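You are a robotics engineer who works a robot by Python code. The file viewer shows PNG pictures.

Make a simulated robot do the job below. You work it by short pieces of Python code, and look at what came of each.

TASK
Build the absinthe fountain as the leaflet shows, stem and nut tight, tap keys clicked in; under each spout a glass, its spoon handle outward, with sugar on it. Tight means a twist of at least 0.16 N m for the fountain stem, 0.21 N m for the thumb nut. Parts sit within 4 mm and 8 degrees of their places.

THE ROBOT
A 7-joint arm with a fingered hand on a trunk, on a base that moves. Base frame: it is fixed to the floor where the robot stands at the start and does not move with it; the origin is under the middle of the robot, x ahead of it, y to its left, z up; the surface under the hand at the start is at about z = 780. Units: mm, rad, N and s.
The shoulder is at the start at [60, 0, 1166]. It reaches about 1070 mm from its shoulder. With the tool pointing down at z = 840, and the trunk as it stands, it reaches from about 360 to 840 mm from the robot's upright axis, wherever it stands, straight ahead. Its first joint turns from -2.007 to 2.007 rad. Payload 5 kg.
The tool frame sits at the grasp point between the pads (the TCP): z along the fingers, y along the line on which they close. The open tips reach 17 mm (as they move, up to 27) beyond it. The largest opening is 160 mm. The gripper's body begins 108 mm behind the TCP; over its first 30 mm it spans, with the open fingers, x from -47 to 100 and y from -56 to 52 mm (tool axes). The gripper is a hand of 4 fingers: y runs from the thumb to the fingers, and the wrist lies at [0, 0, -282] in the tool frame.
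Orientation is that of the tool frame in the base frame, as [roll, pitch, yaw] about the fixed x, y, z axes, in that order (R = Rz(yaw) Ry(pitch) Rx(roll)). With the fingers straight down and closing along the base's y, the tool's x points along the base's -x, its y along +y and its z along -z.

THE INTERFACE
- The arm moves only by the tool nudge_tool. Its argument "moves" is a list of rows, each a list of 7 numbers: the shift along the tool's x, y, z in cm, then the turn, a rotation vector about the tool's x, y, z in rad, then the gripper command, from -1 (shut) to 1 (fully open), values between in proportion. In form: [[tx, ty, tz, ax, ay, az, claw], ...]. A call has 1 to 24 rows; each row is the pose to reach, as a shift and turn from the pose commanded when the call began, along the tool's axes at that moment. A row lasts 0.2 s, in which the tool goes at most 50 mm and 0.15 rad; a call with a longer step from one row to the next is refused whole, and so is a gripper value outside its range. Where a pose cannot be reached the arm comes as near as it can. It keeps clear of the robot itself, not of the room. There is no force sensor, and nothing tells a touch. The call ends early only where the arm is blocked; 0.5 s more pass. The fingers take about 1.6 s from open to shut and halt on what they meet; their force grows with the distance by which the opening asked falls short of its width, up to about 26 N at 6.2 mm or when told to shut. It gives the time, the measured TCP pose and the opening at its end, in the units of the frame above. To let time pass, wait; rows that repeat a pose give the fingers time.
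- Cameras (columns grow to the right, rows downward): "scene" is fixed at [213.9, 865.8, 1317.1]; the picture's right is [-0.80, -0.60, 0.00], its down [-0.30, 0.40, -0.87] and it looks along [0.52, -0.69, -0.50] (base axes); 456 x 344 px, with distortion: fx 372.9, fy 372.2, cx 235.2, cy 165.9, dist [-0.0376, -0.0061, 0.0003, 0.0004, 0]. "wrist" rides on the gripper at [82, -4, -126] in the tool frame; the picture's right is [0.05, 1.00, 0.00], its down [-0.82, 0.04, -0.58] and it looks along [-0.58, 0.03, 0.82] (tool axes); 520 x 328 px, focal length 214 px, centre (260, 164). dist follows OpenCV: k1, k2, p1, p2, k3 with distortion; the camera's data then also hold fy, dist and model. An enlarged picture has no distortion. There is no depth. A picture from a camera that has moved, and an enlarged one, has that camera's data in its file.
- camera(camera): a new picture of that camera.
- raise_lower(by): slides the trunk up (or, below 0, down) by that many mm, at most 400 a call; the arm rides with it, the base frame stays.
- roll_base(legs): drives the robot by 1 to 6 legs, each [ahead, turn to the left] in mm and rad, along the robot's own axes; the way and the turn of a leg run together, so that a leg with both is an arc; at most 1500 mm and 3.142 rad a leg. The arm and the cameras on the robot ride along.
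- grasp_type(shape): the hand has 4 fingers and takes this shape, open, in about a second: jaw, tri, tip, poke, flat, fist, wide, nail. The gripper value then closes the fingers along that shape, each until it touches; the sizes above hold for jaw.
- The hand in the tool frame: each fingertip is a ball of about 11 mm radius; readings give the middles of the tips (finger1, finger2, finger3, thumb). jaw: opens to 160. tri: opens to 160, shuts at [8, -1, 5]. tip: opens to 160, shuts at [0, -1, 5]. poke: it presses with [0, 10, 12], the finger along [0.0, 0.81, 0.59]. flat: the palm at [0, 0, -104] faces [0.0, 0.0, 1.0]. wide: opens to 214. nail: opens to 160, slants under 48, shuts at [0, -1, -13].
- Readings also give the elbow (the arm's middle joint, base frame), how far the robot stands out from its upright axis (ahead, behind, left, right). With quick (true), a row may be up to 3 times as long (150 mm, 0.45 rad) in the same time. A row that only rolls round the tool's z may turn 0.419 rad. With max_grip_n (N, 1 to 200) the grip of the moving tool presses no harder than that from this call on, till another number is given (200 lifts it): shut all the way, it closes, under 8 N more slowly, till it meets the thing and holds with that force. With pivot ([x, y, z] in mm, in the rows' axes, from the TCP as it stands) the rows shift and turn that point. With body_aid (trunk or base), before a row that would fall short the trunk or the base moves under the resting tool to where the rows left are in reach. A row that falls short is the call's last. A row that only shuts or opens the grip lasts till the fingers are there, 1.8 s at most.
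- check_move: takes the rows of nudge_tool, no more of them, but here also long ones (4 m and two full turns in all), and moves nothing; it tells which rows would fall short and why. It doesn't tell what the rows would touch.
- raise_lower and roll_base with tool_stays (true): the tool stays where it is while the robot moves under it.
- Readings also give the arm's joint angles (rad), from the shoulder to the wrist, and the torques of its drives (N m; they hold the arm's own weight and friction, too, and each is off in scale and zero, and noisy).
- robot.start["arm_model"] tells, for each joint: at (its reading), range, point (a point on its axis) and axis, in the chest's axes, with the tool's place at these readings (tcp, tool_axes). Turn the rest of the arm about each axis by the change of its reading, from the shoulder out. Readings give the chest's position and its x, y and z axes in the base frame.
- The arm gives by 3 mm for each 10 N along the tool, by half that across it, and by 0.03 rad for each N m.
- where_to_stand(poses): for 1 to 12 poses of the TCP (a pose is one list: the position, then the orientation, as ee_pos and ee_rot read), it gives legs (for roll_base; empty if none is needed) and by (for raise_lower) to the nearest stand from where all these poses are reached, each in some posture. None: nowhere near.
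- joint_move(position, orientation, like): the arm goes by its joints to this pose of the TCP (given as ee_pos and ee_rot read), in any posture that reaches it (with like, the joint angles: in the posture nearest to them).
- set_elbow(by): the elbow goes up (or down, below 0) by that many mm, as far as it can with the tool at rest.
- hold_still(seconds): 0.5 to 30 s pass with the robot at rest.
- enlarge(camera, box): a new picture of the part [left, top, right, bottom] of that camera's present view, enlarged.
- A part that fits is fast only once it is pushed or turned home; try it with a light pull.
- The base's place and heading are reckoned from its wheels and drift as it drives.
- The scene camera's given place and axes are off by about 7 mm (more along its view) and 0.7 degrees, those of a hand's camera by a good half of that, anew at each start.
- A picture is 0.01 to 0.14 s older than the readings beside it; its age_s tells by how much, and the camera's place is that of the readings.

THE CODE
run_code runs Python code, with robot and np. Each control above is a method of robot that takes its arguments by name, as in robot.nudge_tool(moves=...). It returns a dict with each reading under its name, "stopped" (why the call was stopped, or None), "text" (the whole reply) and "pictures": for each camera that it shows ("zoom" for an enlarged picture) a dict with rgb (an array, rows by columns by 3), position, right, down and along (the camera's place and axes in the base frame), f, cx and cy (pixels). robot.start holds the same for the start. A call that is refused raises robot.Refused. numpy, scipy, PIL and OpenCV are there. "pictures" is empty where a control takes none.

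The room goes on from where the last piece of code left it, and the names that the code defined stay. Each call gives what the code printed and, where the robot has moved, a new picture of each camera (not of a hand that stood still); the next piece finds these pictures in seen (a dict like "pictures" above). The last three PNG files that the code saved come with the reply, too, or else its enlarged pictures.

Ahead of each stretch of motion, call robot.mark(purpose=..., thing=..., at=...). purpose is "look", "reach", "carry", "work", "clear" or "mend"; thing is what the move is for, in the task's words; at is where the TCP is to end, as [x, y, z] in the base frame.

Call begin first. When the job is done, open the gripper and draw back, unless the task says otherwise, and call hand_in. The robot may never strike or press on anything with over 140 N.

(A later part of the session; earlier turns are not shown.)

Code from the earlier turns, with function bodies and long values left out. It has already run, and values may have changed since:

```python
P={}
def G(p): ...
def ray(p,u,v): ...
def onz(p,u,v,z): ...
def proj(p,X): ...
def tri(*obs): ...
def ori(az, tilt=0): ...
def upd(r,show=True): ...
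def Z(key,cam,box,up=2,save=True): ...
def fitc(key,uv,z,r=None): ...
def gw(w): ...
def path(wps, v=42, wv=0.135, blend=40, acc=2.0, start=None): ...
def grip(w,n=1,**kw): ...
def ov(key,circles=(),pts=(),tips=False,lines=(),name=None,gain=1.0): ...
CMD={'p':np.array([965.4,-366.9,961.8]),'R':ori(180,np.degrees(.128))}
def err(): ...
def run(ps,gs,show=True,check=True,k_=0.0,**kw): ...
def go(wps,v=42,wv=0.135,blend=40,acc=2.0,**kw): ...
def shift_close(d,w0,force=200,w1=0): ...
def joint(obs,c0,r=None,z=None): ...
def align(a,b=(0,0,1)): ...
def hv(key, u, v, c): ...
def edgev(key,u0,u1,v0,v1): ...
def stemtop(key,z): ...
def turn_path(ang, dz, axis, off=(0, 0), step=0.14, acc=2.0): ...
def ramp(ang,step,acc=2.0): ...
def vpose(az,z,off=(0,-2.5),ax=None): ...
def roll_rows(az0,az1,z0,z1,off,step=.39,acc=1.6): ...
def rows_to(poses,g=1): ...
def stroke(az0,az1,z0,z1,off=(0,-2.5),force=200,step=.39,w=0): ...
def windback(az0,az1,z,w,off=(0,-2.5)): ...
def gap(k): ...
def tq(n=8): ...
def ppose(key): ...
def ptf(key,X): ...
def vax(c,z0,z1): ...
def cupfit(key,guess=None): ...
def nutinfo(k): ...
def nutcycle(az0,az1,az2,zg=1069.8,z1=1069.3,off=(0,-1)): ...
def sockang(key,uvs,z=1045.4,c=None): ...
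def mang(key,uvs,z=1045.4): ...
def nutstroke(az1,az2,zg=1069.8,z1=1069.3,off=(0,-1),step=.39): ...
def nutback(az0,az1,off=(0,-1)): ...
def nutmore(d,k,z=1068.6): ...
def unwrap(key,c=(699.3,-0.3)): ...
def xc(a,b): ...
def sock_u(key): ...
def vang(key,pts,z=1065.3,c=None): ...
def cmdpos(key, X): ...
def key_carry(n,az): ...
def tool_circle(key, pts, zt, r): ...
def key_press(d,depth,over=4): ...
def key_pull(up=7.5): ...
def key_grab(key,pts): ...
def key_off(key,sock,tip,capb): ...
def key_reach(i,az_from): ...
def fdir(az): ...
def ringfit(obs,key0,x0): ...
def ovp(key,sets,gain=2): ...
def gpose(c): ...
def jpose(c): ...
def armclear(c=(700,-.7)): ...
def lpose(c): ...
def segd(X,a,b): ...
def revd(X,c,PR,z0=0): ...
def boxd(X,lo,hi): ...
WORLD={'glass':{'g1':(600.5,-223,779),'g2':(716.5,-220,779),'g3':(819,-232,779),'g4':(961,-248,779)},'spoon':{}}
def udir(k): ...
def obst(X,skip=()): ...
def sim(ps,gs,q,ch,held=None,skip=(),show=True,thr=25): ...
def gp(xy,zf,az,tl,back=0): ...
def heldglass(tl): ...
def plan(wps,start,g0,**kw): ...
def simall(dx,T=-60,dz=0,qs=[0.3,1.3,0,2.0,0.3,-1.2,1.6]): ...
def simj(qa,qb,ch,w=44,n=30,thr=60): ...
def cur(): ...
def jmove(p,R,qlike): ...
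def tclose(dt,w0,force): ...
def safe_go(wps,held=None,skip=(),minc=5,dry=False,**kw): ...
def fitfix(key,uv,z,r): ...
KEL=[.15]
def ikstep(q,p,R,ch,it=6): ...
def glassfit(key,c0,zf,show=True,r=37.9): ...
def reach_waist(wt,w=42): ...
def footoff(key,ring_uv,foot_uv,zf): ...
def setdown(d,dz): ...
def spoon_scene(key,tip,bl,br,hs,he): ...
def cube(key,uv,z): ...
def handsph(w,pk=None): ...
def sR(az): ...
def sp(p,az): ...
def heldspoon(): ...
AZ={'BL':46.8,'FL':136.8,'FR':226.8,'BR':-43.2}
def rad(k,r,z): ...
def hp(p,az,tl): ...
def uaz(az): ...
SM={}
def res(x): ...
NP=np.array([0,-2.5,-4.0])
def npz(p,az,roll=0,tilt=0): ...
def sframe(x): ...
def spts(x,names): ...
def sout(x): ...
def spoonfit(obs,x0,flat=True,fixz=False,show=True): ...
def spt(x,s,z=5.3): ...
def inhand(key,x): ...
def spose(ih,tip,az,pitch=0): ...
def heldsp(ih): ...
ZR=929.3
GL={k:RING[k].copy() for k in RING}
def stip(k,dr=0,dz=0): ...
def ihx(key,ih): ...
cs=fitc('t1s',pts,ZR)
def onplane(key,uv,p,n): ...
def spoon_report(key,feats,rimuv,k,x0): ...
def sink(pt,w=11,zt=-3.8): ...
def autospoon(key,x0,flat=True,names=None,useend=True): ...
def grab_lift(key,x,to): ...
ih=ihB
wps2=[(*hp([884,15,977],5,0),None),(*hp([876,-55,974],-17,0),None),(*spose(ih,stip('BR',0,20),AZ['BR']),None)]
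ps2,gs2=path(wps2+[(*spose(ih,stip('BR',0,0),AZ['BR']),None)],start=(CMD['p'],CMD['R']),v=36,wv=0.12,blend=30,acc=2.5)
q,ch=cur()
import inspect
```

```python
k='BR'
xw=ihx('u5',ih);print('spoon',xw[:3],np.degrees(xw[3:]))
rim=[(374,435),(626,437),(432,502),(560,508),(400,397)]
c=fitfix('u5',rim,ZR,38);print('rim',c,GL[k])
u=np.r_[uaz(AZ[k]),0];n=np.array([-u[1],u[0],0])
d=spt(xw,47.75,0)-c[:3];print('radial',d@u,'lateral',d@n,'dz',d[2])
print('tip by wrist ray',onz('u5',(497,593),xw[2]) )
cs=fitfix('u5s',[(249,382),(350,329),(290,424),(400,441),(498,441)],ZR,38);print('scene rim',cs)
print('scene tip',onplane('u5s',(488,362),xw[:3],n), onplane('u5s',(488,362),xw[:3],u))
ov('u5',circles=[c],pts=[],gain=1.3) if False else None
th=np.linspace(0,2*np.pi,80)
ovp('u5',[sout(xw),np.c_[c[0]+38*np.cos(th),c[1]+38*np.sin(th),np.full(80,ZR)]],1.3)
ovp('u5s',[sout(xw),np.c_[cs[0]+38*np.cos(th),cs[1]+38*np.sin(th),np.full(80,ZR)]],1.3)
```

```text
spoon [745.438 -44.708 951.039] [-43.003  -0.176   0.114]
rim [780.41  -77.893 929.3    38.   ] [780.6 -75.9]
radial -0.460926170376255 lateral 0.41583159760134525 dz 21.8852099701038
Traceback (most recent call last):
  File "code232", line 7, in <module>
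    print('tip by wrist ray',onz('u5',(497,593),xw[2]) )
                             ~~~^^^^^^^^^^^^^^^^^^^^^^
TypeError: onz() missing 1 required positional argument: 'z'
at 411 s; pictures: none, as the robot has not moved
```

```python
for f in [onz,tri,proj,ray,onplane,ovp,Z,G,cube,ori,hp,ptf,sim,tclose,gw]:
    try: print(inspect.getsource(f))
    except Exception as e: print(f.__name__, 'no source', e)
cs=fitfix('u5s',[(249,382),(350,329),(290,424),(400,441),(498,441)],ZR,38);print('scene rim',cs)
print('scene tip',onplane('u5s',(488,362),xw[:3],n), onplane('u5s',(488,362),xw[:3],u))
th=np.linspace(0,2*np.pi,80)
ovp('u5',[sout(xw),np.c_[c[0]+38*np.cos(th),c[1]+38*np.sin(th),np.full(80,ZR)]],1.3)
ovp('u5s',[sout(xw),np.c_[cs[0]+38*np.cos(th),cs[1]+38*np.sin(th),np.full(80,ZR)]],1.3)
```

```text
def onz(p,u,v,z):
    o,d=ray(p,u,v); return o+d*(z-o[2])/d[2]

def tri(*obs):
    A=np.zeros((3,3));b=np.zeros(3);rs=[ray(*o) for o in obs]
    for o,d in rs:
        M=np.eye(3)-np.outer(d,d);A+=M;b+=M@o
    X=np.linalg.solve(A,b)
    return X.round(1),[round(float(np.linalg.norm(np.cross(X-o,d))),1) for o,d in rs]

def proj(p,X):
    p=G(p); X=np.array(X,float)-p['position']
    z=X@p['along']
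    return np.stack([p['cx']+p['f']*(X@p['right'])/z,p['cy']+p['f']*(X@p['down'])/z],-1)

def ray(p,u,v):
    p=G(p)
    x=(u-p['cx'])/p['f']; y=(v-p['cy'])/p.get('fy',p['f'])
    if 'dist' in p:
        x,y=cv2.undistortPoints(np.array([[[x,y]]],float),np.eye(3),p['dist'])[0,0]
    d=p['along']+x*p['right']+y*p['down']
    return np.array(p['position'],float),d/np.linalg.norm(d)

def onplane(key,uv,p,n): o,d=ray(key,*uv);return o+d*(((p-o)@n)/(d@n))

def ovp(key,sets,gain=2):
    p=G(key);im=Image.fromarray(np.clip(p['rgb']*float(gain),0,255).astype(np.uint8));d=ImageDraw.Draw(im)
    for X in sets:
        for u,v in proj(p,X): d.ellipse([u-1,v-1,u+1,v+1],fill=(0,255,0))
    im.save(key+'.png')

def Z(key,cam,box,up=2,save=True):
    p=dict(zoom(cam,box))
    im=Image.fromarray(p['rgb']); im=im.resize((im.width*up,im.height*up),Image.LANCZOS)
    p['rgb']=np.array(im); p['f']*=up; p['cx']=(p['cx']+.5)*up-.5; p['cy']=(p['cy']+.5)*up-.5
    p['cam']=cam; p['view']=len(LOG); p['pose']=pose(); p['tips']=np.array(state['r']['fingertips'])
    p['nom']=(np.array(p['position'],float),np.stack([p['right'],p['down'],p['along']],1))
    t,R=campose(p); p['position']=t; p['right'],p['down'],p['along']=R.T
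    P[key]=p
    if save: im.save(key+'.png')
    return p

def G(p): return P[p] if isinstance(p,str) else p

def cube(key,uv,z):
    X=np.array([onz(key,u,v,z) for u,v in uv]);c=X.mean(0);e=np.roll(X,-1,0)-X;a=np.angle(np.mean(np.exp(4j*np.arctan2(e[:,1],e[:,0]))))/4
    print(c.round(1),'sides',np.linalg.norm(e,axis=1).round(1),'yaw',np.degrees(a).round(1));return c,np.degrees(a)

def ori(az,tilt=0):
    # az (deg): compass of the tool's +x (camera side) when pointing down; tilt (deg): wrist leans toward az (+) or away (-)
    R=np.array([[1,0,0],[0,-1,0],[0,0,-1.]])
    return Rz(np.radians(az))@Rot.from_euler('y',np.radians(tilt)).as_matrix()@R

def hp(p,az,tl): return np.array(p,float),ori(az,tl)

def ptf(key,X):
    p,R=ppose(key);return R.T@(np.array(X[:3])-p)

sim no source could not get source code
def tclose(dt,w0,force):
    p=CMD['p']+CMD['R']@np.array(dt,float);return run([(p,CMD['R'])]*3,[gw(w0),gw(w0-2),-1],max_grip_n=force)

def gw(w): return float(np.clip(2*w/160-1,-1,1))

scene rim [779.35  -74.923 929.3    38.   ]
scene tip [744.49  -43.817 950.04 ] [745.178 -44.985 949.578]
at 411 s; pictures: u5.png, u5s.png
```

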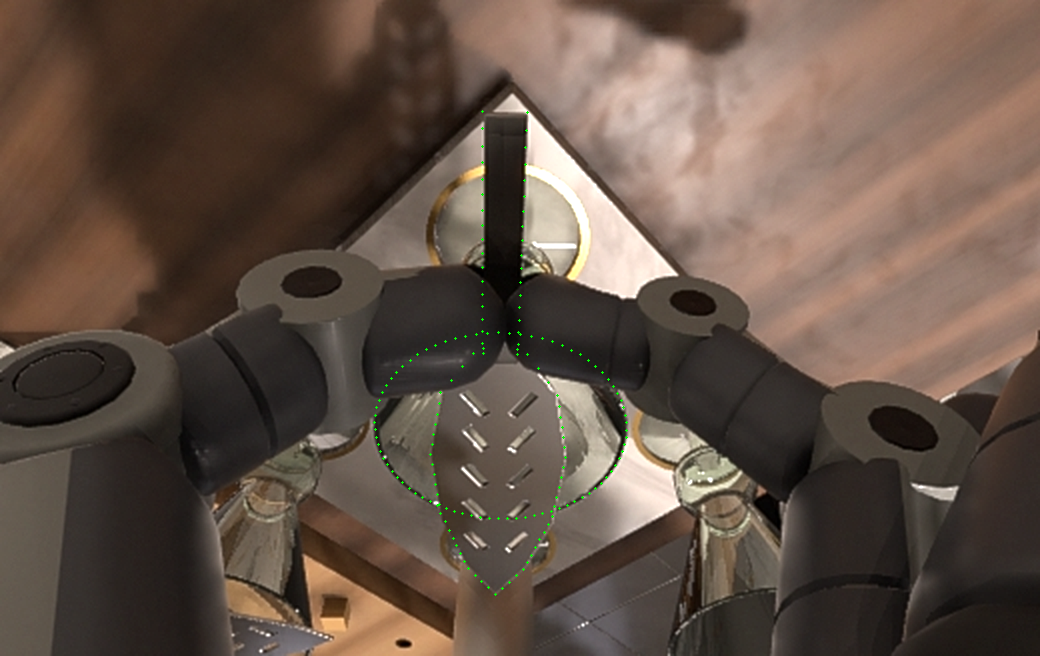

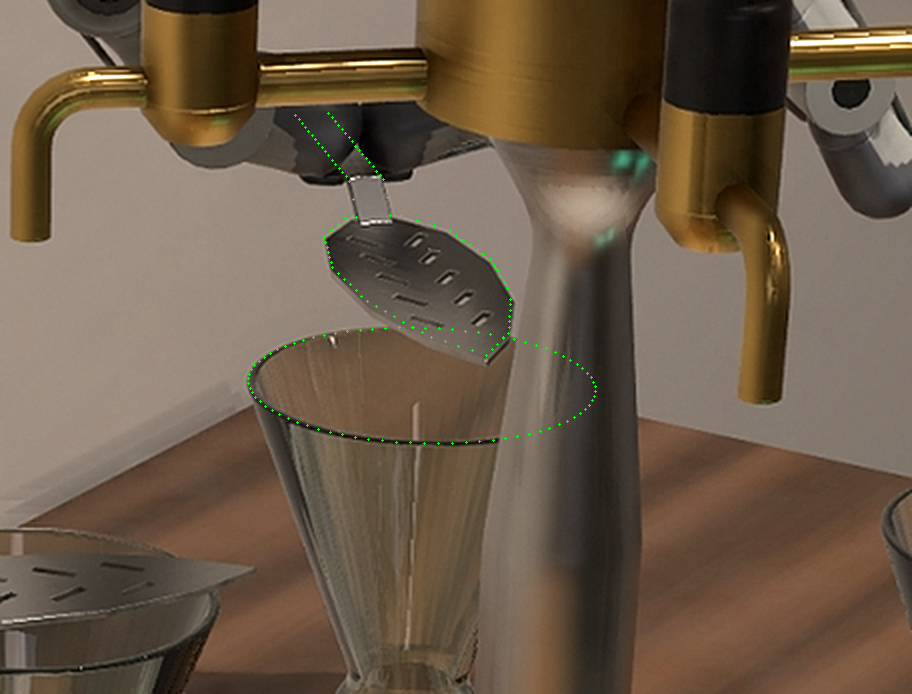

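```python
p0=CMD['p'].copy();R=CMD['R']
dxy=0.4*u-0.2*n
tgt=p0+dxy+[0,0,-21.3]
robot.mark(purpose='carry',thing='spoon',at=tgt.tolist())
run([(p0+dxy*min(1,2*f)+np.array([0,0,-21.3*f]),R) for f in (.2,.5,.78,.93,1)],[-1]*5)
Z('u6','wrist',[160,40,360,310]);Z('u6s','scene',[170,135,246,193])
x6=autospoon('u6',ihx('u6',ih),flat=False);print(x6[:3],np.degrees(x6[3:]))
ovp('u6',[sout(x6)],1.3)
print(P['u5s']['f'],P['u5s']['cx'],P['u5s']['cy'])
```

```text
t 412.0 stop None pos [ 829.2 -123.8  936.2] rot [-3.138, -0.003, -0.771] w 0.0 
 q [-0.11, 1.21, -0.532, 1.173, 0.353, 1.072, 1.532] tq [0.58, -29.09, -6.2, -8.07, -0.13, -0.06, 0.13] 
 tips [[29.4, 118.4, -10.0], [0.7, 9.3, -12.2], [-30.3, 114.1, -5.7], [-0.2, -13.2, -13.9]] elbow [527.3, 19.2, 1427.7] chest [94.1, -1.3, 1324.5] base [91.9, -4.9, 0.0] out [821.0, 302.0, 345.0, 345.0]
 err [ 0.8 -0.1  2.6] [ 1. -1.  5.]
tip [752.6 -49.5 938.9] az,pitch,roll [-43.5  -1.4  -3.8] rms 1.1 max 2.3
 n 10 pinch in tool [  8.938  -2.684 -12.158]
[752.556 -49.523 938.892] [-43.527  -1.427  -3.83 ]
5128.2 3.1 1395.7
at 412 s; pictures: scene, wrist, u6s.png, u6.png
```

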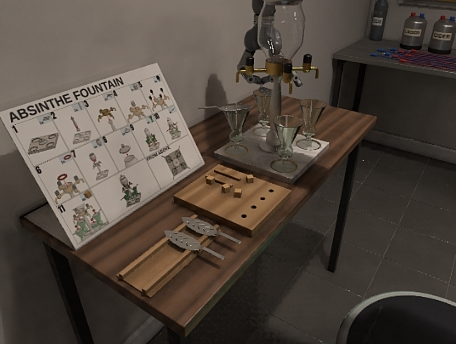

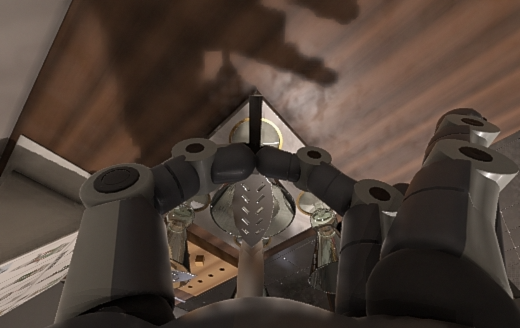

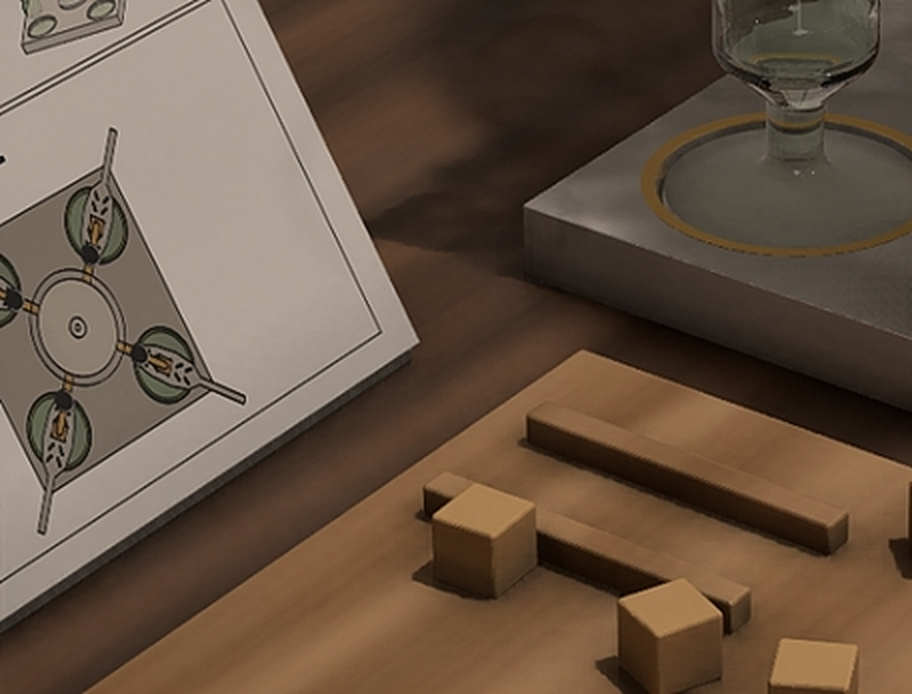

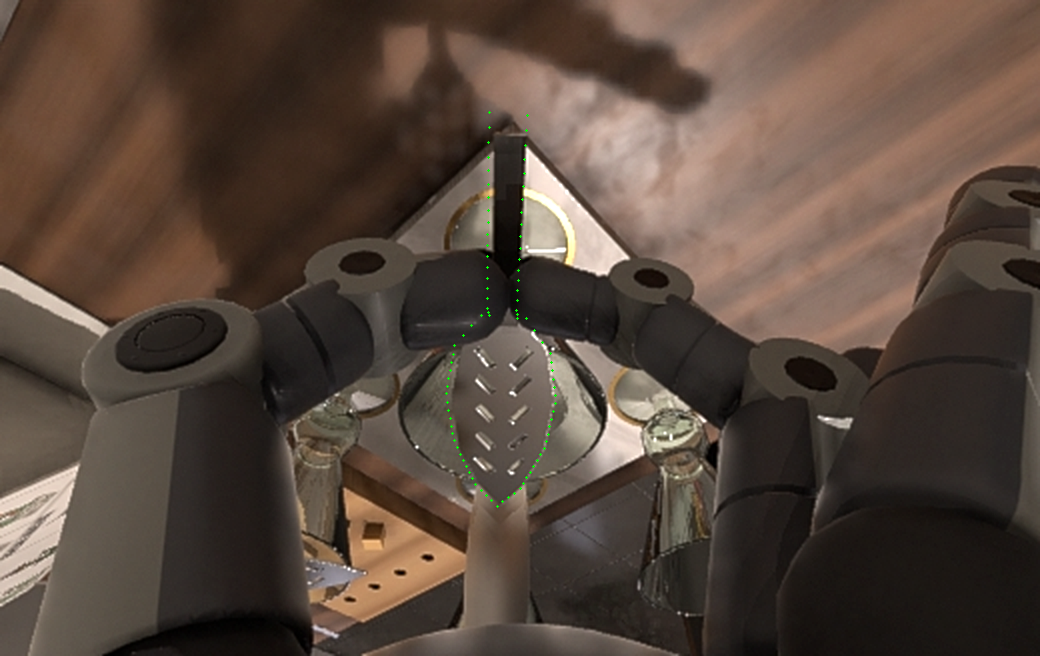

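```python
Z('u6s','scene',[243,76,287,109]);Z('u6','wrist',[190,60,330,265])
xw6=ihx('u6',ih);print(xw6)
ovp('u6',[sout(xw6)],1.4)
cs=np.array([779.35,-74.9,ZR,38])
ovp('u6s',[np.c_[cs[0]+38*np.cos(th),cs[1]+38*np.sin(th),np.full(80,ZR)]],1.5)
```

```text
[745.669 -45.165 930.702  -0.748  -0.001   0.001]
at 412 s; pictures: u6.png, u6s.png
```

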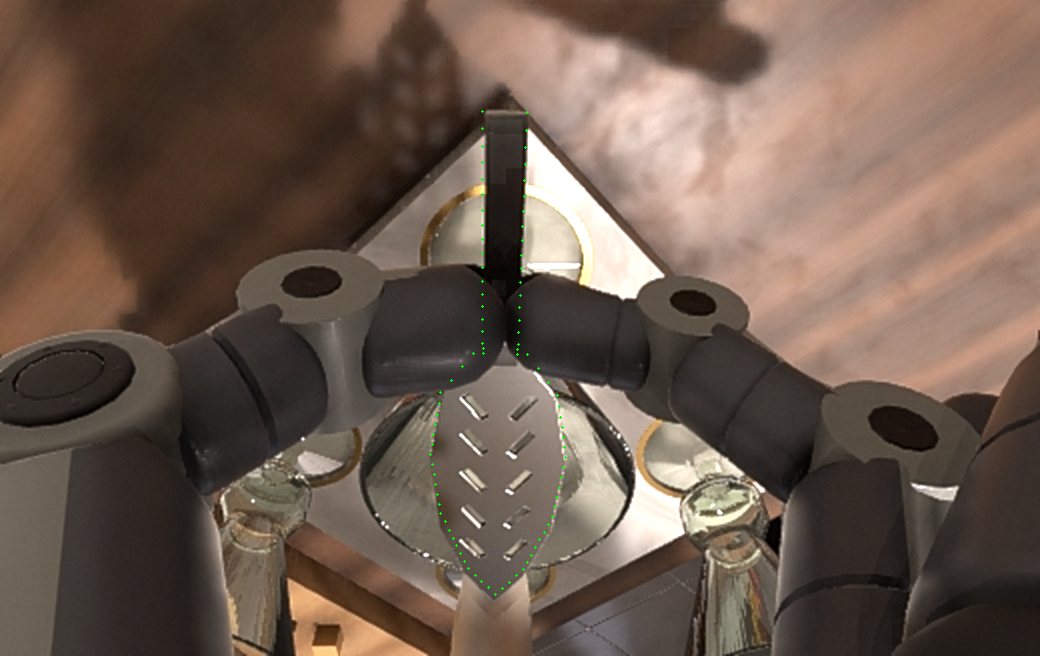

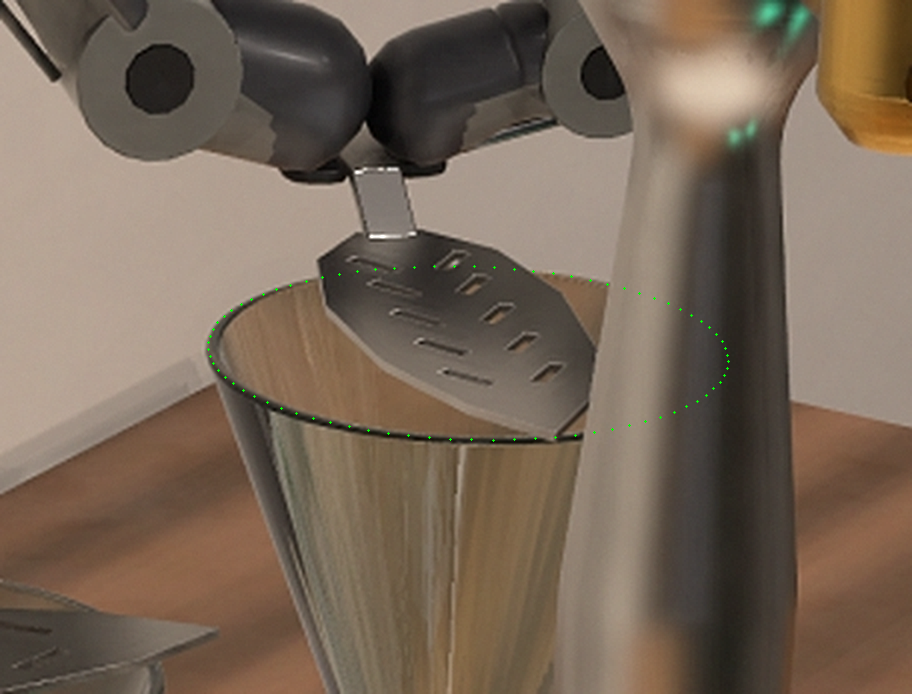

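```python
print(onplane('u6s',(555,435),xw6[:3],n), onplane('u6s',(555,435),xw6[:3],u))
c=fitfix('u6',[(360,478),(634,482),(400,545),(590,548),(395,397),(600,405)],ZR,38);print(c, fitc('u6',[(360,478),(634,482),(400,545),(590,548),(395,397),(600,405)],ZR))
d=spt(xw6,47.75,0)-c[:3];print('radial',d@u,'lateral',d@n,'dz',d[2])
print(proj('u6s',[spt(xw6,0,0),spt(xw6,95.5,0),spt(xw6,103,6.1)]))
ovp('u6s',[sout(xw6)],1.5)
```

```text
[747.04  -46.452 931.561] [746.044 -44.766 932.261]
[783.244 -79.722 929.3    38.   ] [782.626 -78.364 929.3    39.381]
radial -3.297318106630573 lateral -0.24160965223894432 dz 1.4597602381411434
[[558.174 445.32 ]
 [389.284 231.048]
 [378.686 176.594]]
at 412 s; pictures: u6s.png
```

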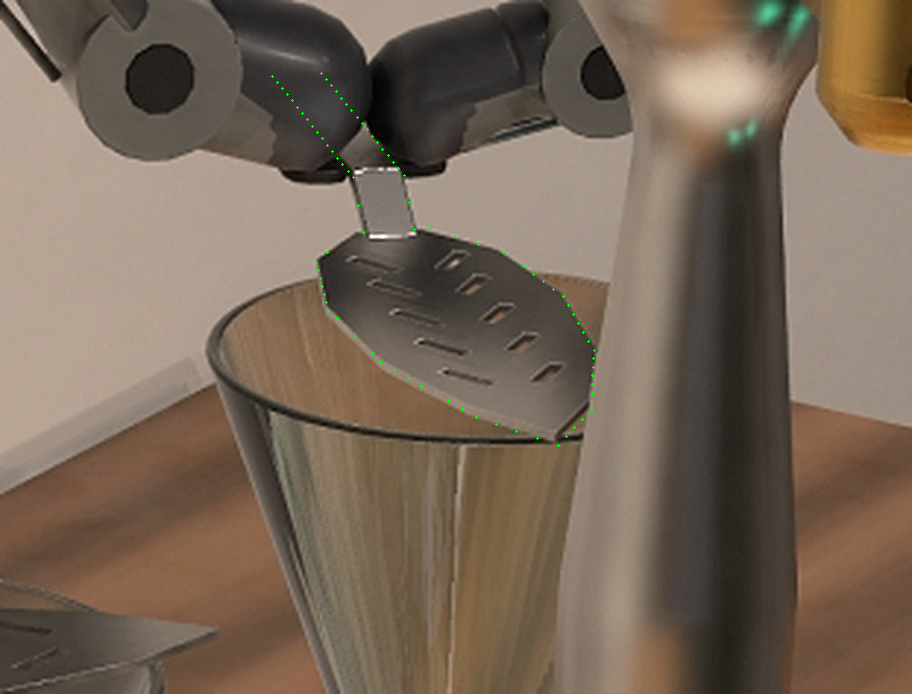

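```python
x6=autospoon('u6',xw6,flat=True);print(x6[:3],np.degrees(x6[3:]))
c=fitfix('u6',[(360,478),(634,482),(400,545),(590,548),(395,397),(600,405)],x6[2]-1.6,37.8);print(c)
d=spt(x6,47.75,0)-c[:3];print('radial',d@u,'lateral',d@n,'dz',d[2])
ovp('u6',[sout(x6),np.c_[c[0]+37.8*np.cos(th),c[1]+37.8*np.sin(th),np.full(80,c[2])]],1.4)
```

```text
tip [751.2 -48.8 938.5] az,pitch,roll [-43.3  -0.1   0.1] rms 1.5 max 4.2
 n 11 pinch in tool [ 7.603 -2.45  -9.086]
[751.238 -48.755 938.549] [-43.28   -0.069   0.086]
[788.285 -83.738 936.949  37.8  ]
radial -3.203631666102065 lateral 0.07461985153038302 dz 1.6578776704781149
at 412 s; pictures: u6.png
```

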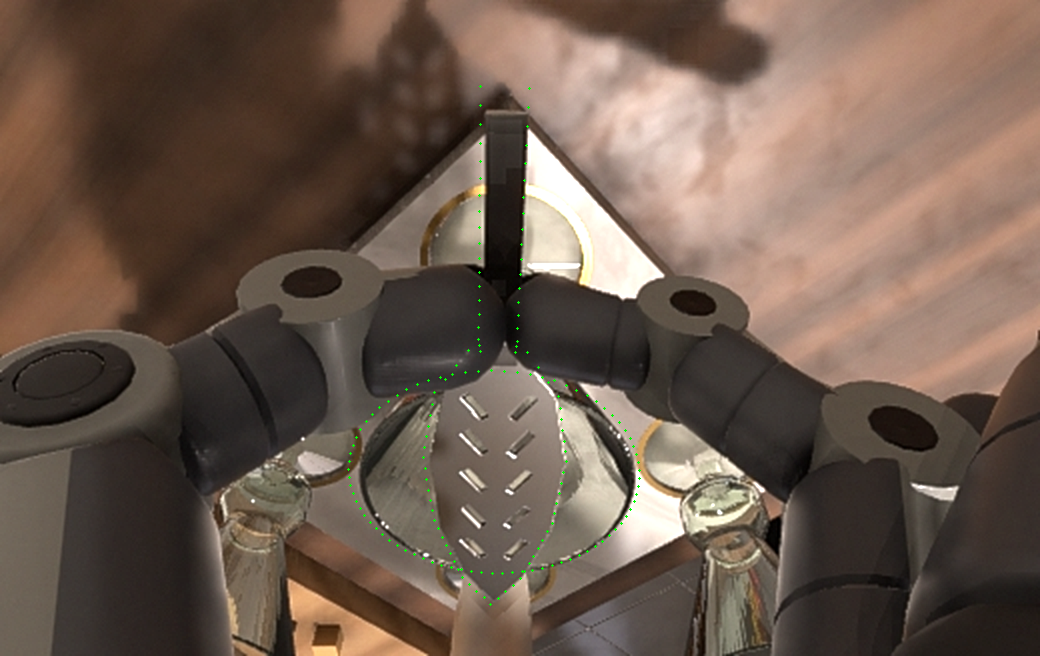

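```python
Z('u7','wrist',[205,150,305,260])
xw7=ihx('u7',ih)
c0=np.array([780.41,-77.9,ZR])
ovp('u7',[sout(xw7),np.c_[c0[0]+38*np.cos(th),c0[1]+38*np.sin(th),np.full(80,ZR)]],1.4)
print(SM)
```

```text
{'tip': array([0., 0., 0.]), 'el': array([154.595,   3.931,   6.1  ]), 'er': array([154.773,  -3.96 ,   6.1  ]), 'l1': array([80.106,  6.255,  0.   ]), 'r1': array([80.106, -6.255,  0.   ]), 'l2': array([68.181,  6.123,  0.   ]), 'r2': array([68.181, -6.123,  0.   ]), 'l3': array([54.036,  6.001,  0.   ]), 'r3': array([54.036, -6.001,  0.   ]), 'l4': array([39.696,  5.962,  0.   ]), 'r4': array([39.696, -5.962,  0.   ]), 'l5': array([25.985,  5.862,  0.   ]), 'r5': array([25.985, -5.862,  0.   ]), 'wl': array([61.686, 17.964,  0.   ]), 'wr': array([ 61.565, -17.942,   0.   ]), 'bl': array([95.5,  6.5,  0. ]), 'br': array([95.5, -6.5,  0. ]), 'end': array([154.7,   0. ,   6.1]), 'h': array([146. ,   0. ,   6.1])}
at 412 s; pictures: u7.png
```

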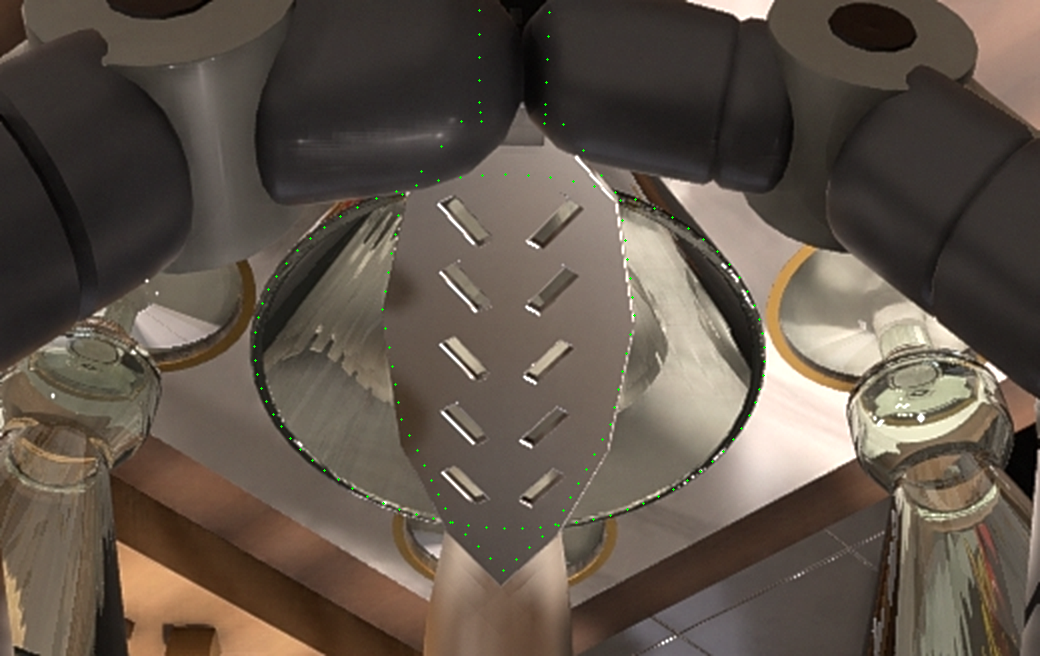

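```python
robot.mark(purpose='clear',thing='spoon',at=CMD['p'].tolist())
grip(13,n=2)
Z('u8','wrist',[190,60,330,265]);Z('u8s','scene',[243,76,287,109])
x8=autospoon('u8',ihx('u8',ih),flat=True)
ovp('u8',[sout(x8),np.c_[c0[0]+38*np.cos(th),c0[1]+38*np.sin(th),np.full(80,ZR)]],1.4)
```

```text
t 413.5 stop None pos [ 827.8 -124.6  932.9] rot [-3.14, -0.004, -0.771] w 12.8 
 q [-0.11, 1.21, -0.532, 1.175, 0.354, 1.068, 1.532] tq [0.22, -30.97, -6.29, -9.6, -0.16, -0.06, 0.1] 
 tips [[29.7, 124.5, -15.3], [-0.8, 16.5, -11.4], [-29.6, 120.6, -12.2], [0.3, -18.9, -14.0]] elbow [528.2, 19.9, 1430.1] chest [94.3, -1.3, 1324.4] base [91.9, -4.9, 0.0] out [821.0, 302.0, 345.0, 345.0]
tip [747.5 -44.6 933.1] az,pitch,roll [-44.1  -0.1   0. ] rms 1.3 max 2.8
 n 11 pinch in tool [ 2.284 -1.681 -5.14 ]
at 414 s; pictures: scene, wrist, u8s.png, u8.png
```

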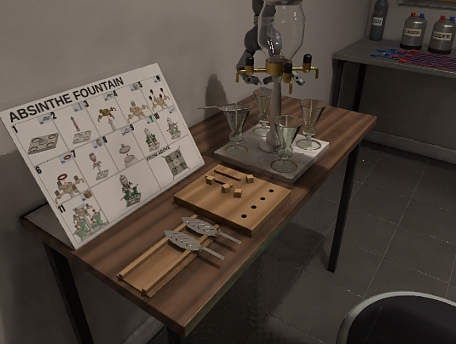

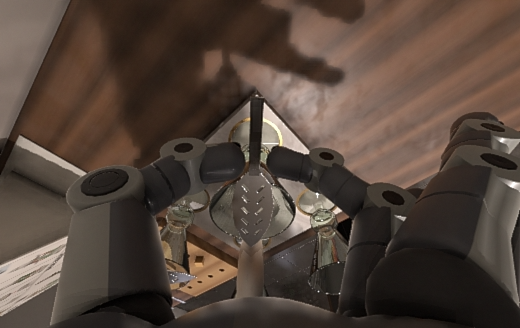

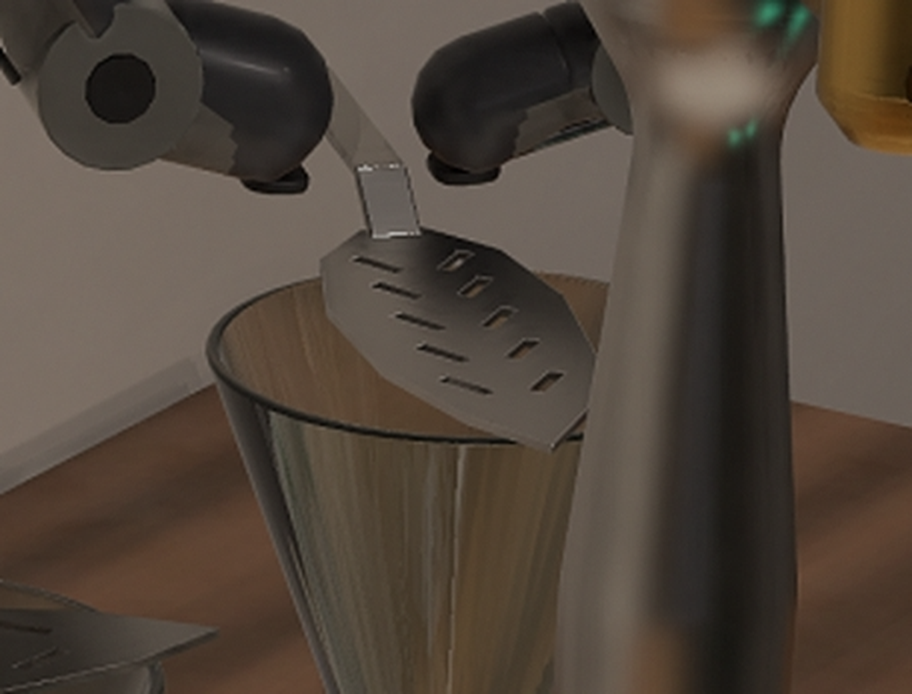

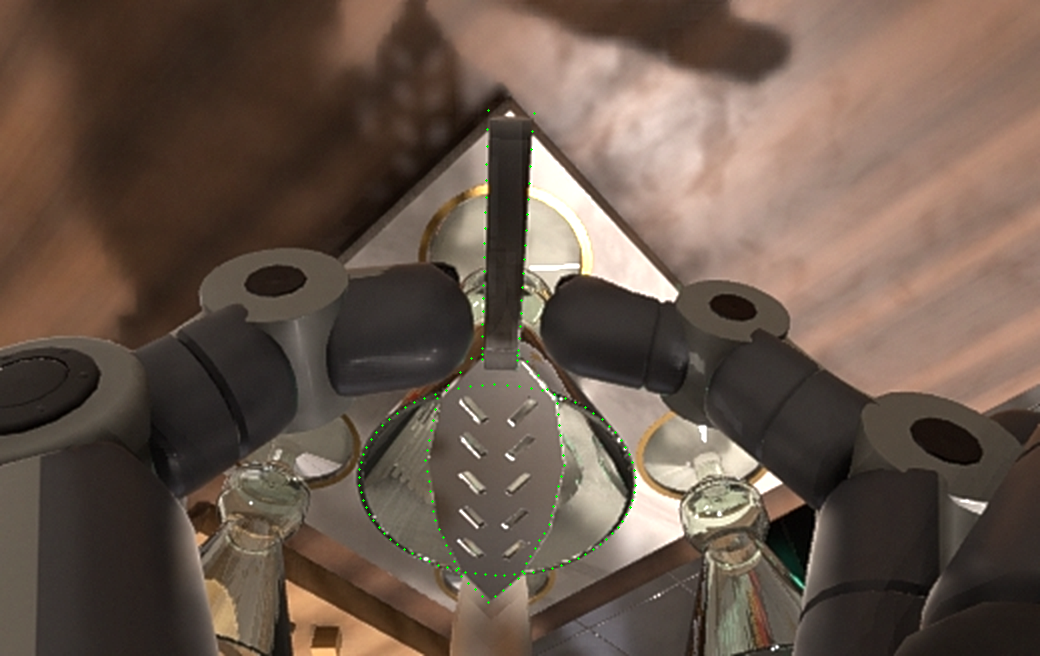

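```python
rimuv=[tuple(v) for v in proj('u8',np.c_[c0[0]+38*np.cos(th[::8]),c0[1]+38*np.sin(th[::8]),np.full(10,ZR)])]
feats={'tip':(491,603),'end':(511,117),'l1':(473,409),'r1':(523,410),'l3':(472,482),'r3':(518,483),'l5':(470,549),'r5':(514,550)}
print(proj('u8',[spt(x8,80,0)+sframe(x8)[1]@[0,6,0]]))
try: xr=spoon_report('u8',feats,rimuv,'BR',x8)
except Exception as e: print(e)
print('scene tip',onz('u8s',552,447,ZR+1.6), 'expected',cs[:3]-47.75*u)
print('scene leaf base',onz('u8s',395,235,ZR+1.6),'expected',cs[:3]+47.75*u)
```

```text
[[472.992 409.241]]
tip [746.4 -44.2 931.9] az,pitch,roll [-43.9  -0.1   0. ] rms 1.0 max 2.5
 s 0 radial -1.3 lateral 1.3
 s 47.75 radial -1.3 lateral 0.8
 s 62 radial -1.3 lateral 0.6
 s 77 radial -1.3 lateral 0.4
 s 154.7 radial -1.3 lateral -0.5
az error -0.7 rim [781.21  -78.664 930.339  37.8  ] handle in tool [ 1.14  -1.602 -3.952]
scene tip [745.725 -43.575 930.9  ] expected [744.542 -42.213 929.3  ]
scene leaf base [ 813.844 -108.852  930.9  ] expected [ 814.158 -107.587  929.3  ]
at 414 s; pictures: none, as the robot has not moved
```

```python
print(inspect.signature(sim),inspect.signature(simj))
print([ (np.round(j['range'],2)) for j in robot.start['arm_model']['joints']] if 'joints' in robot.start['arm_model'] else robot.start['arm_model'])
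print(WORLD)
print(NP, KEL)
Z('rk','scene',[155,205,250,275])
```

```text
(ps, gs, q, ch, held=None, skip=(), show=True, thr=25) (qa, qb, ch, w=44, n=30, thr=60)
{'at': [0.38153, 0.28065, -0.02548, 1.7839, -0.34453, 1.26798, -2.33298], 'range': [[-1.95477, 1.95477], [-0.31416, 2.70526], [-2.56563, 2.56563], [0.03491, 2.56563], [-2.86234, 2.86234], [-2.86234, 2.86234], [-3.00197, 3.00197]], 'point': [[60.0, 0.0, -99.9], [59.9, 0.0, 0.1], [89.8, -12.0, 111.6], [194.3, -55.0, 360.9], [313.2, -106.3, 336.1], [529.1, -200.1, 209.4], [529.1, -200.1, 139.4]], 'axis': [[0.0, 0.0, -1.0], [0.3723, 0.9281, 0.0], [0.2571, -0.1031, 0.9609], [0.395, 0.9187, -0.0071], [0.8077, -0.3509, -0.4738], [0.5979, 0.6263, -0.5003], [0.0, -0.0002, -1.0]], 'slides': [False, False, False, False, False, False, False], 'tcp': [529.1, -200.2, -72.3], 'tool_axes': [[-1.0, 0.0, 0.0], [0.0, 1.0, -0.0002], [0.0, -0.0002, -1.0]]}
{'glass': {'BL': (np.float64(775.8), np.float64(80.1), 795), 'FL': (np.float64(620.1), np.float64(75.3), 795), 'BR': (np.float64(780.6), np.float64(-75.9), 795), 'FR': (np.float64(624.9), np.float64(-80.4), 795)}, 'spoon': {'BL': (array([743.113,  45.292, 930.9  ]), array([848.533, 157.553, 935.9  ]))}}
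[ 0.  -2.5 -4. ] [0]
at 414 s; pictures: rk.png
```

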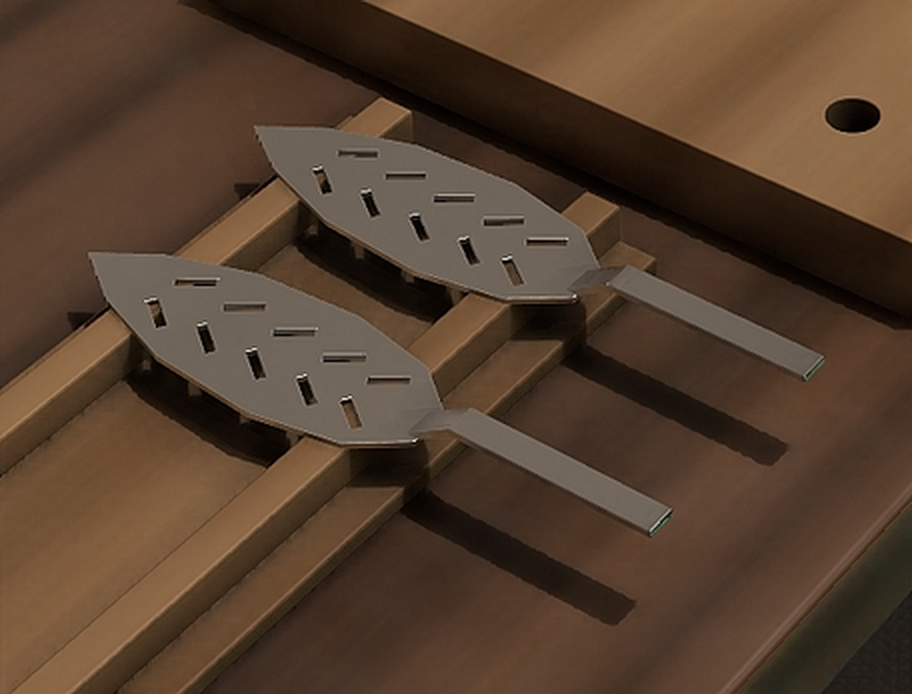

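```python
WORLD['spoon']['BR']=(stip('BR'),np.r_[stip('BR')[:2]+154*uaz(AZ['BR']),935.9])
xC=spoonfit({'rk':{'tip':(90,253),'el':(650,531),'er':(671,509)}},[690.5,454,794.4,np.radians(181.5),0,0]) if False else None
for nm,tp,en in (('C',(90,253),(660,520)),('D',(255,126),(814,365))):
    a=onz('rk',*tp,794.4);b=onz('rk',*en,800.5);print(nm,a,b,np.degrees(np.arctan2(*(b-a)[1::-1]))%360,np.linalg.norm((b-a)[:2]))
AX=np.array([700.3,-0.2])
def pol(a,r,z): return np.r_[AX+r*uaz(a),z]
SG=124
tipC=np.array([690.5,454.]);azC=181.5
hovC=npz([*(tipC+SG*uaz(azC)),799.7+21],azC)
p0=CMD['p'].copy()
wps=[(p0+[0,0,22],CMD['R'],17),(pol(-40,186,995),ori(-40),17),(pol(0,192,1005),ori(0),15),(pol(45,192,1000),ori(50),13),(pol(92,250,975),ori(110),11),(np.r_[hovC[0][:2]+[10,-25],900],ori(175),11),(*hovC,11)]
safe_go(wps,None,('rack',),dry=True)
```

```text
C [689.994 454.204 794.4  ] [535.914 449.174 800.5  ] 181.86966205098213 154.16196985165257
D [691.817 399.996 794.4  ] [537.615 394.606 800.5  ] 182.00192792423778 154.29621312781634
rows 33 ikerr 0.0 limit margin [1.27 1.19 2.02 0.91 2.29 1.58 1.47] min|j6| 0.66 maxdq 0.09 
  qend [-0.68  1.25  0.23  1.37 -0.58  0.66 -0.66] elbow [ 443.  244. 1410.] 
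  near {'spBR/hand': (1, 0), 'table/hand': (20, 32), 'BR/hand': (21, 0)}
every row is in reach
fingertips at the last pose, as now bent (base frame): [[743.0, 394.0, 971.0], [675.0, 306.0, 968.0], [777.0, 345.0, 968.0], [647.0, 285.0, 970.0]]
at 414 s; pictures: scene, wrist
```

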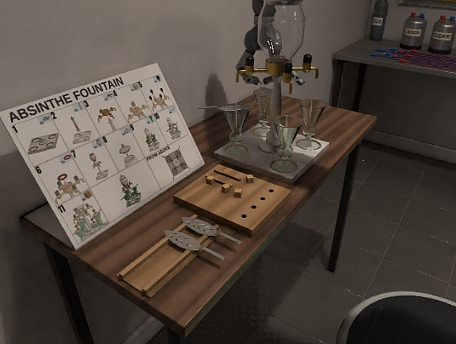

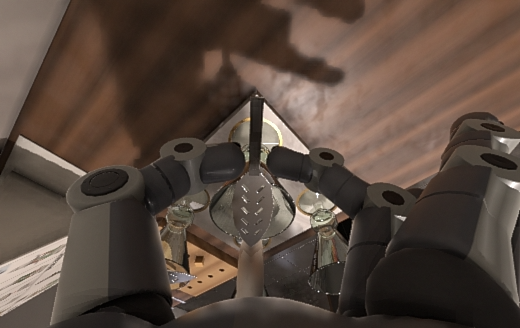

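```python
SG=126
tipC=np.array([690.2,454.1]);azC=181.8
hovC=npz([*(tipC+SG*uaz(azC)),799.7+21],azC)
p0=CMD['p'].copy()
robot.mark(purpose='clear',thing='spoon',at=(p0+[0,0,24]).tolist())
run([(p0+[0,0,z],CMD['R']) for z in (2,10,24)],[gw(17)]*3,show=False)
wps=[(pol(-38,186,992),ori(-38),17),(pol(0,192,1005),ori(0),15),(pol(45,192,1000),ori(50),13),(pol(92,250,975),ori(110),11),(np.r_[hovC[0][:2]+[10,-20],890],ori(177),11),(*hovC,11)]
robot.mark(purpose='reach',thing='spoon',at=hovC[0].tolist())
safe_go(wps,None,('rack',))
Z('c1','wrist',[190,55,330,245]);xC=autospoon('c1',[*tipC,794.4,np.radians(azC),0,0]);ovp('c1',[sout(xC)],1.5)
```

```text
rows 33 ikerr 0.0 limit margin [1.27 1.2  2.02 0.9  2.28 1.58 1.49] min|j6| 0.65 maxdq 0.09 
  qend [-0.68  1.25  0.23  1.38 -0.58  0.65 -0.66] elbow [ 443.  245. 1412.] 
  near {'spBR/hand': (14, 0), 'table/hand': (20, 32)}
t 422.2 stop None pos [564.8 451.5 816.8] rot [-3.137, 0.0, -3.106] w 11.5 
 q [-0.677, 1.246, 0.229, 1.377, -0.585, 0.658, -0.667] tq [0.23, -29.96, 2.82, -6.96, -0.05, -0.12, 0.21] 
 tips [[30.0, 125.8, -15.2], [0.3, 15.5, -12.3], [-30.0, 122.8, -13.2], [-0.3, -18.3, -13.6]] elbow [441.2, 242.7, 1411.2] chest [93.5, -0.0, 1323.7] base [91.9, -4.9, 0.0] out [538.0, 302.0, 592.0, 345.0]
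 err [ 0.6 -1.1  0.1] [-5. -0.  4.]
tip [691.5 456.2 795.6] az,pitch,roll [181.8   0.    0. ] rms 0.5 max 1.1
 n 11 pinch in tool [-0.753 -1.353 15.672]
at 422 s; pictures: scene, wrist, c1.png
```

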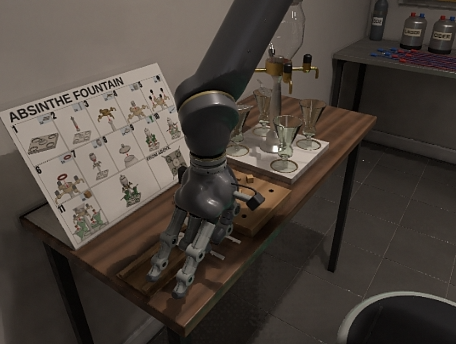

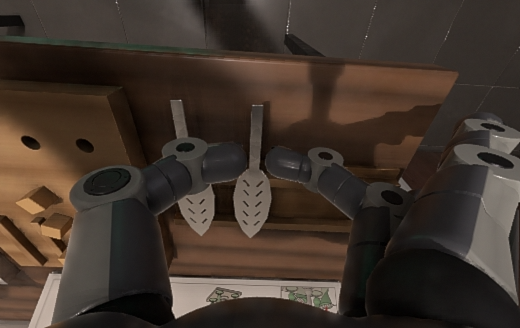

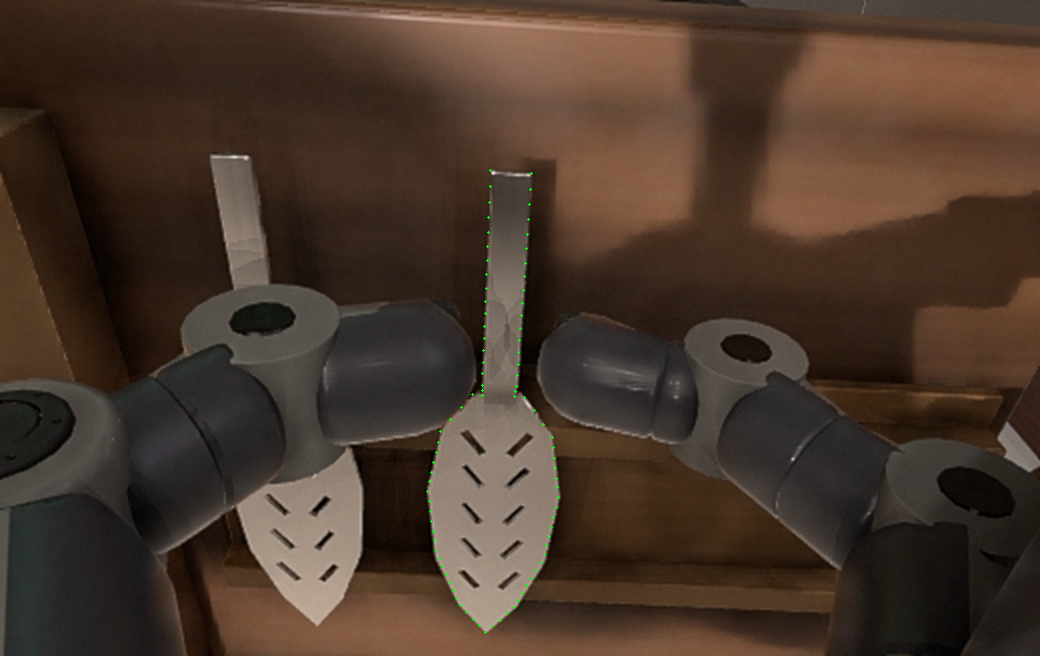

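```python
pp,RR=ppose('c1')
for xt in (9,11,13,15):
    f=lambda uv: RR.T@(onplane('c1',uv,pp+RR@[xt,0,0],RR[:,0])-pp)
    print(xt,'centre',f((261,319)),'left',f((182,333)),'right',f((338,315)),'low',f((258,284)))
print('D handle end',ptf('c1',onz('c1',231,156,xC[2]+6.1)),'D handle',ptf('c1',onz('c1',232,285,xC[2]+6.1)),ptf('c1',onz('c1',269,283,xC[2]+6.1)))
```

```text
9 centre [  9.    -44.344 -13.149] left [  9.    -56.029 -18.856] right [  9.    -31.331 -10.546] low [  9.    -48.477  -0.561]
11 centre [ 11.    -43.136 -16.38 ] left [ 11.    -54.485 -21.922] right [ 11.    -30.497 -13.852] low [ 11.    -47.15   -4.154]
13 centre [ 13.    -41.928 -19.611] left [ 13.    -52.941 -24.989] right [ 13.    -29.664 -17.158] low [ 13.    -45.824  -7.747]
15 centre [ 15.    -40.72  -22.842] left [ 15.    -51.398 -28.055] right [ 15.    -28.83  -20.463] low [ 15.    -44.497 -11.339]
D handle end [ 28.043 -55.282  15.077] D handle [ -0.277 -59.873  15.112] [  0.667 -51.862  15.079]
at 422 s; pictures: none, as the robot has not moved
```

```python
pt=ptf('c1',spt(xC,SG))+[0,0.7,0]
robot.mark(purpose='reach',thing='spoon',at=(CMD['p']+CMD['R']@(pt-[0,-1.6,-3.8])).tolist())
sink(pt,w=11,zt=-3.6)
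Z('c2','wrist',[190,60,330,265]);xC2=autospoon('c2',xC);ovp('c2',[sout(xC2)],1.5)
```

```text
t 423.6 stop None pos [564.5 452.8 797.7] rot [-3.137, 0.0, -3.106] w 11.5 
 q [-0.682, 1.29, 0.223, 1.344, -0.585, 0.646, -0.661] tq [-0.07, -30.16, 2.28, -8.02, 0.08, -0.05, 0.17] 
 tips [[30.0, 125.8, -15.2], [0.3, 15.5, -12.3], [-30.0, 122.8, -13.2], [-0.3, -18.3, -13.6]] elbow [446.4, 248.6, 1395.6] chest [93.6, -0.0, 1323.7] base [91.9, -4.9, 0.0] out [538.0, 302.0, 592.0, 345.0]
 err [-0.4 -0.8  0.3] [-5. -0.  4.]
tip [690.5 454.6 794.4] az,pitch,roll [181.7   0.    0. ] rms 0.6 max 1.5
 n 11 pinch in tool [-1.248 -1.861 -3.253]
at 424 s; pictures: scene, wrist, c2.png
```

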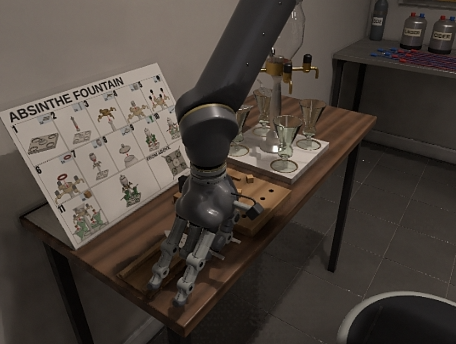

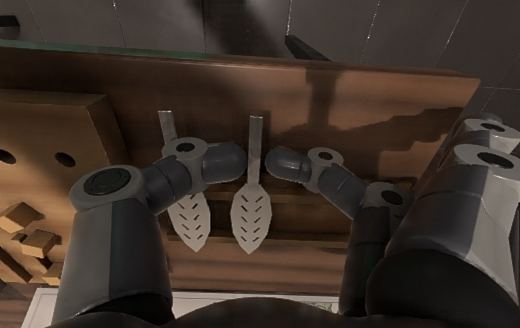

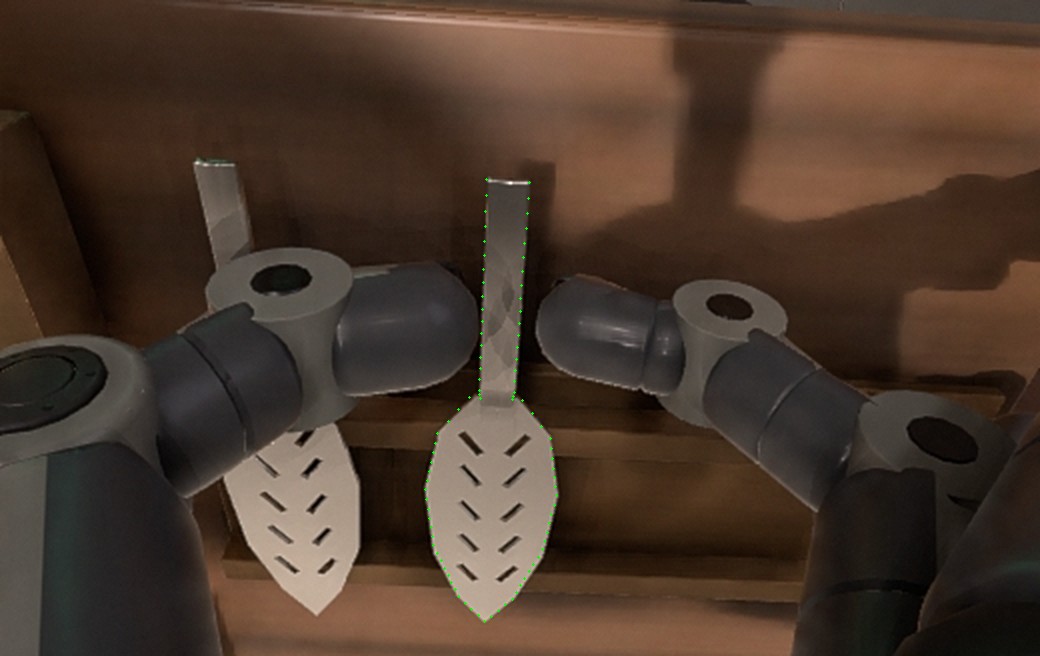

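```python
ih_old=ih
ih=inhand('c2',xC2);ih=(np.array([ih[0][0],ih[0][1],3.5]),ih[1]);print(ih)
robot.mark(purpose='reach',thing='spoon',at=CMD['p'].tolist())
xC3=grab_lift('c3',xC2,spose(ih,stip('FL'),AZ['FL'])[0].tolist())
print(inhand('c3',xC3))
Z('c3s','scene',[155,195,250,275]);
```

```text
(array([-127.258,   -2.536,    3.5  ]), array([[ 1.   ,  0.006,  0.002],
       [ 0.006, -1.   , -0.005],
       [ 0.002,  0.005, -1.   ]]))
t 424.7 stop None pos [564.6 452.9 798.1] rot [-3.137, 0.0, -3.106] w 0.0 
 q [-0.684, 1.288, 0.223, 1.346, -0.585, 0.644, -0.66] tq [-0.02, -29.61, 2.88, -6.85, 0.13, 0.02, 0.2] 
 tips [[30.1, 120.4, -11.3], [-0.4, 9.1, -12.3], [-30.0, 117.1, -9.5], [-0.5, -13.0, -14.2]] elbow [446.0, 245.5, 1398.1] chest [93.5, -0.1, 1323.7] base [91.9, -4.9, 0.0] out [538.0, 302.0, 587.0, 345.0]
t 426.2 stop None pos [564.6 453.5 822.6] rot [-3.137, 0.0, -3.106] w 0.0 
 q [-0.677, 1.234, 0.23, 1.384, -0.583, 0.665, -0.667] tq [-0.93, -30.44, 2.89, -7.48, 0.08, -0.08, 0.18] 
 tips [[29.7, 113.2, -6.5], [-0.4, 9.1, -12.3], [-30.5, 113.7, -5.8], [-0.5, -13.0, -14.2]] elbow [442.4, 240.4, 1415.9] chest [93.6, -0.0, 1323.7] base [91.9, -4.9, 0.0] out [538.0, 302.0, 583.0, 345.0]
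 err [-0.3 -0.1  0.2] [-5. -0.  4.]
tip [691.2 456.  818.5] az,pitch,roll [-177.8    0.2   -0.5] rms 0.4 max 1.0
 n 11 pinch in tool [-0.524 -1.948 -1.209]
(array([-126.538,   -1.5  ,    3.708]), array([[ 1.   , -0.003,  0.003],
       [-0.003, -1.   , -0.013],
       [ 0.003,  0.013, -1.   ]]))
at 426 s; pictures: scene, wrist, c3.png, c3s.png
```

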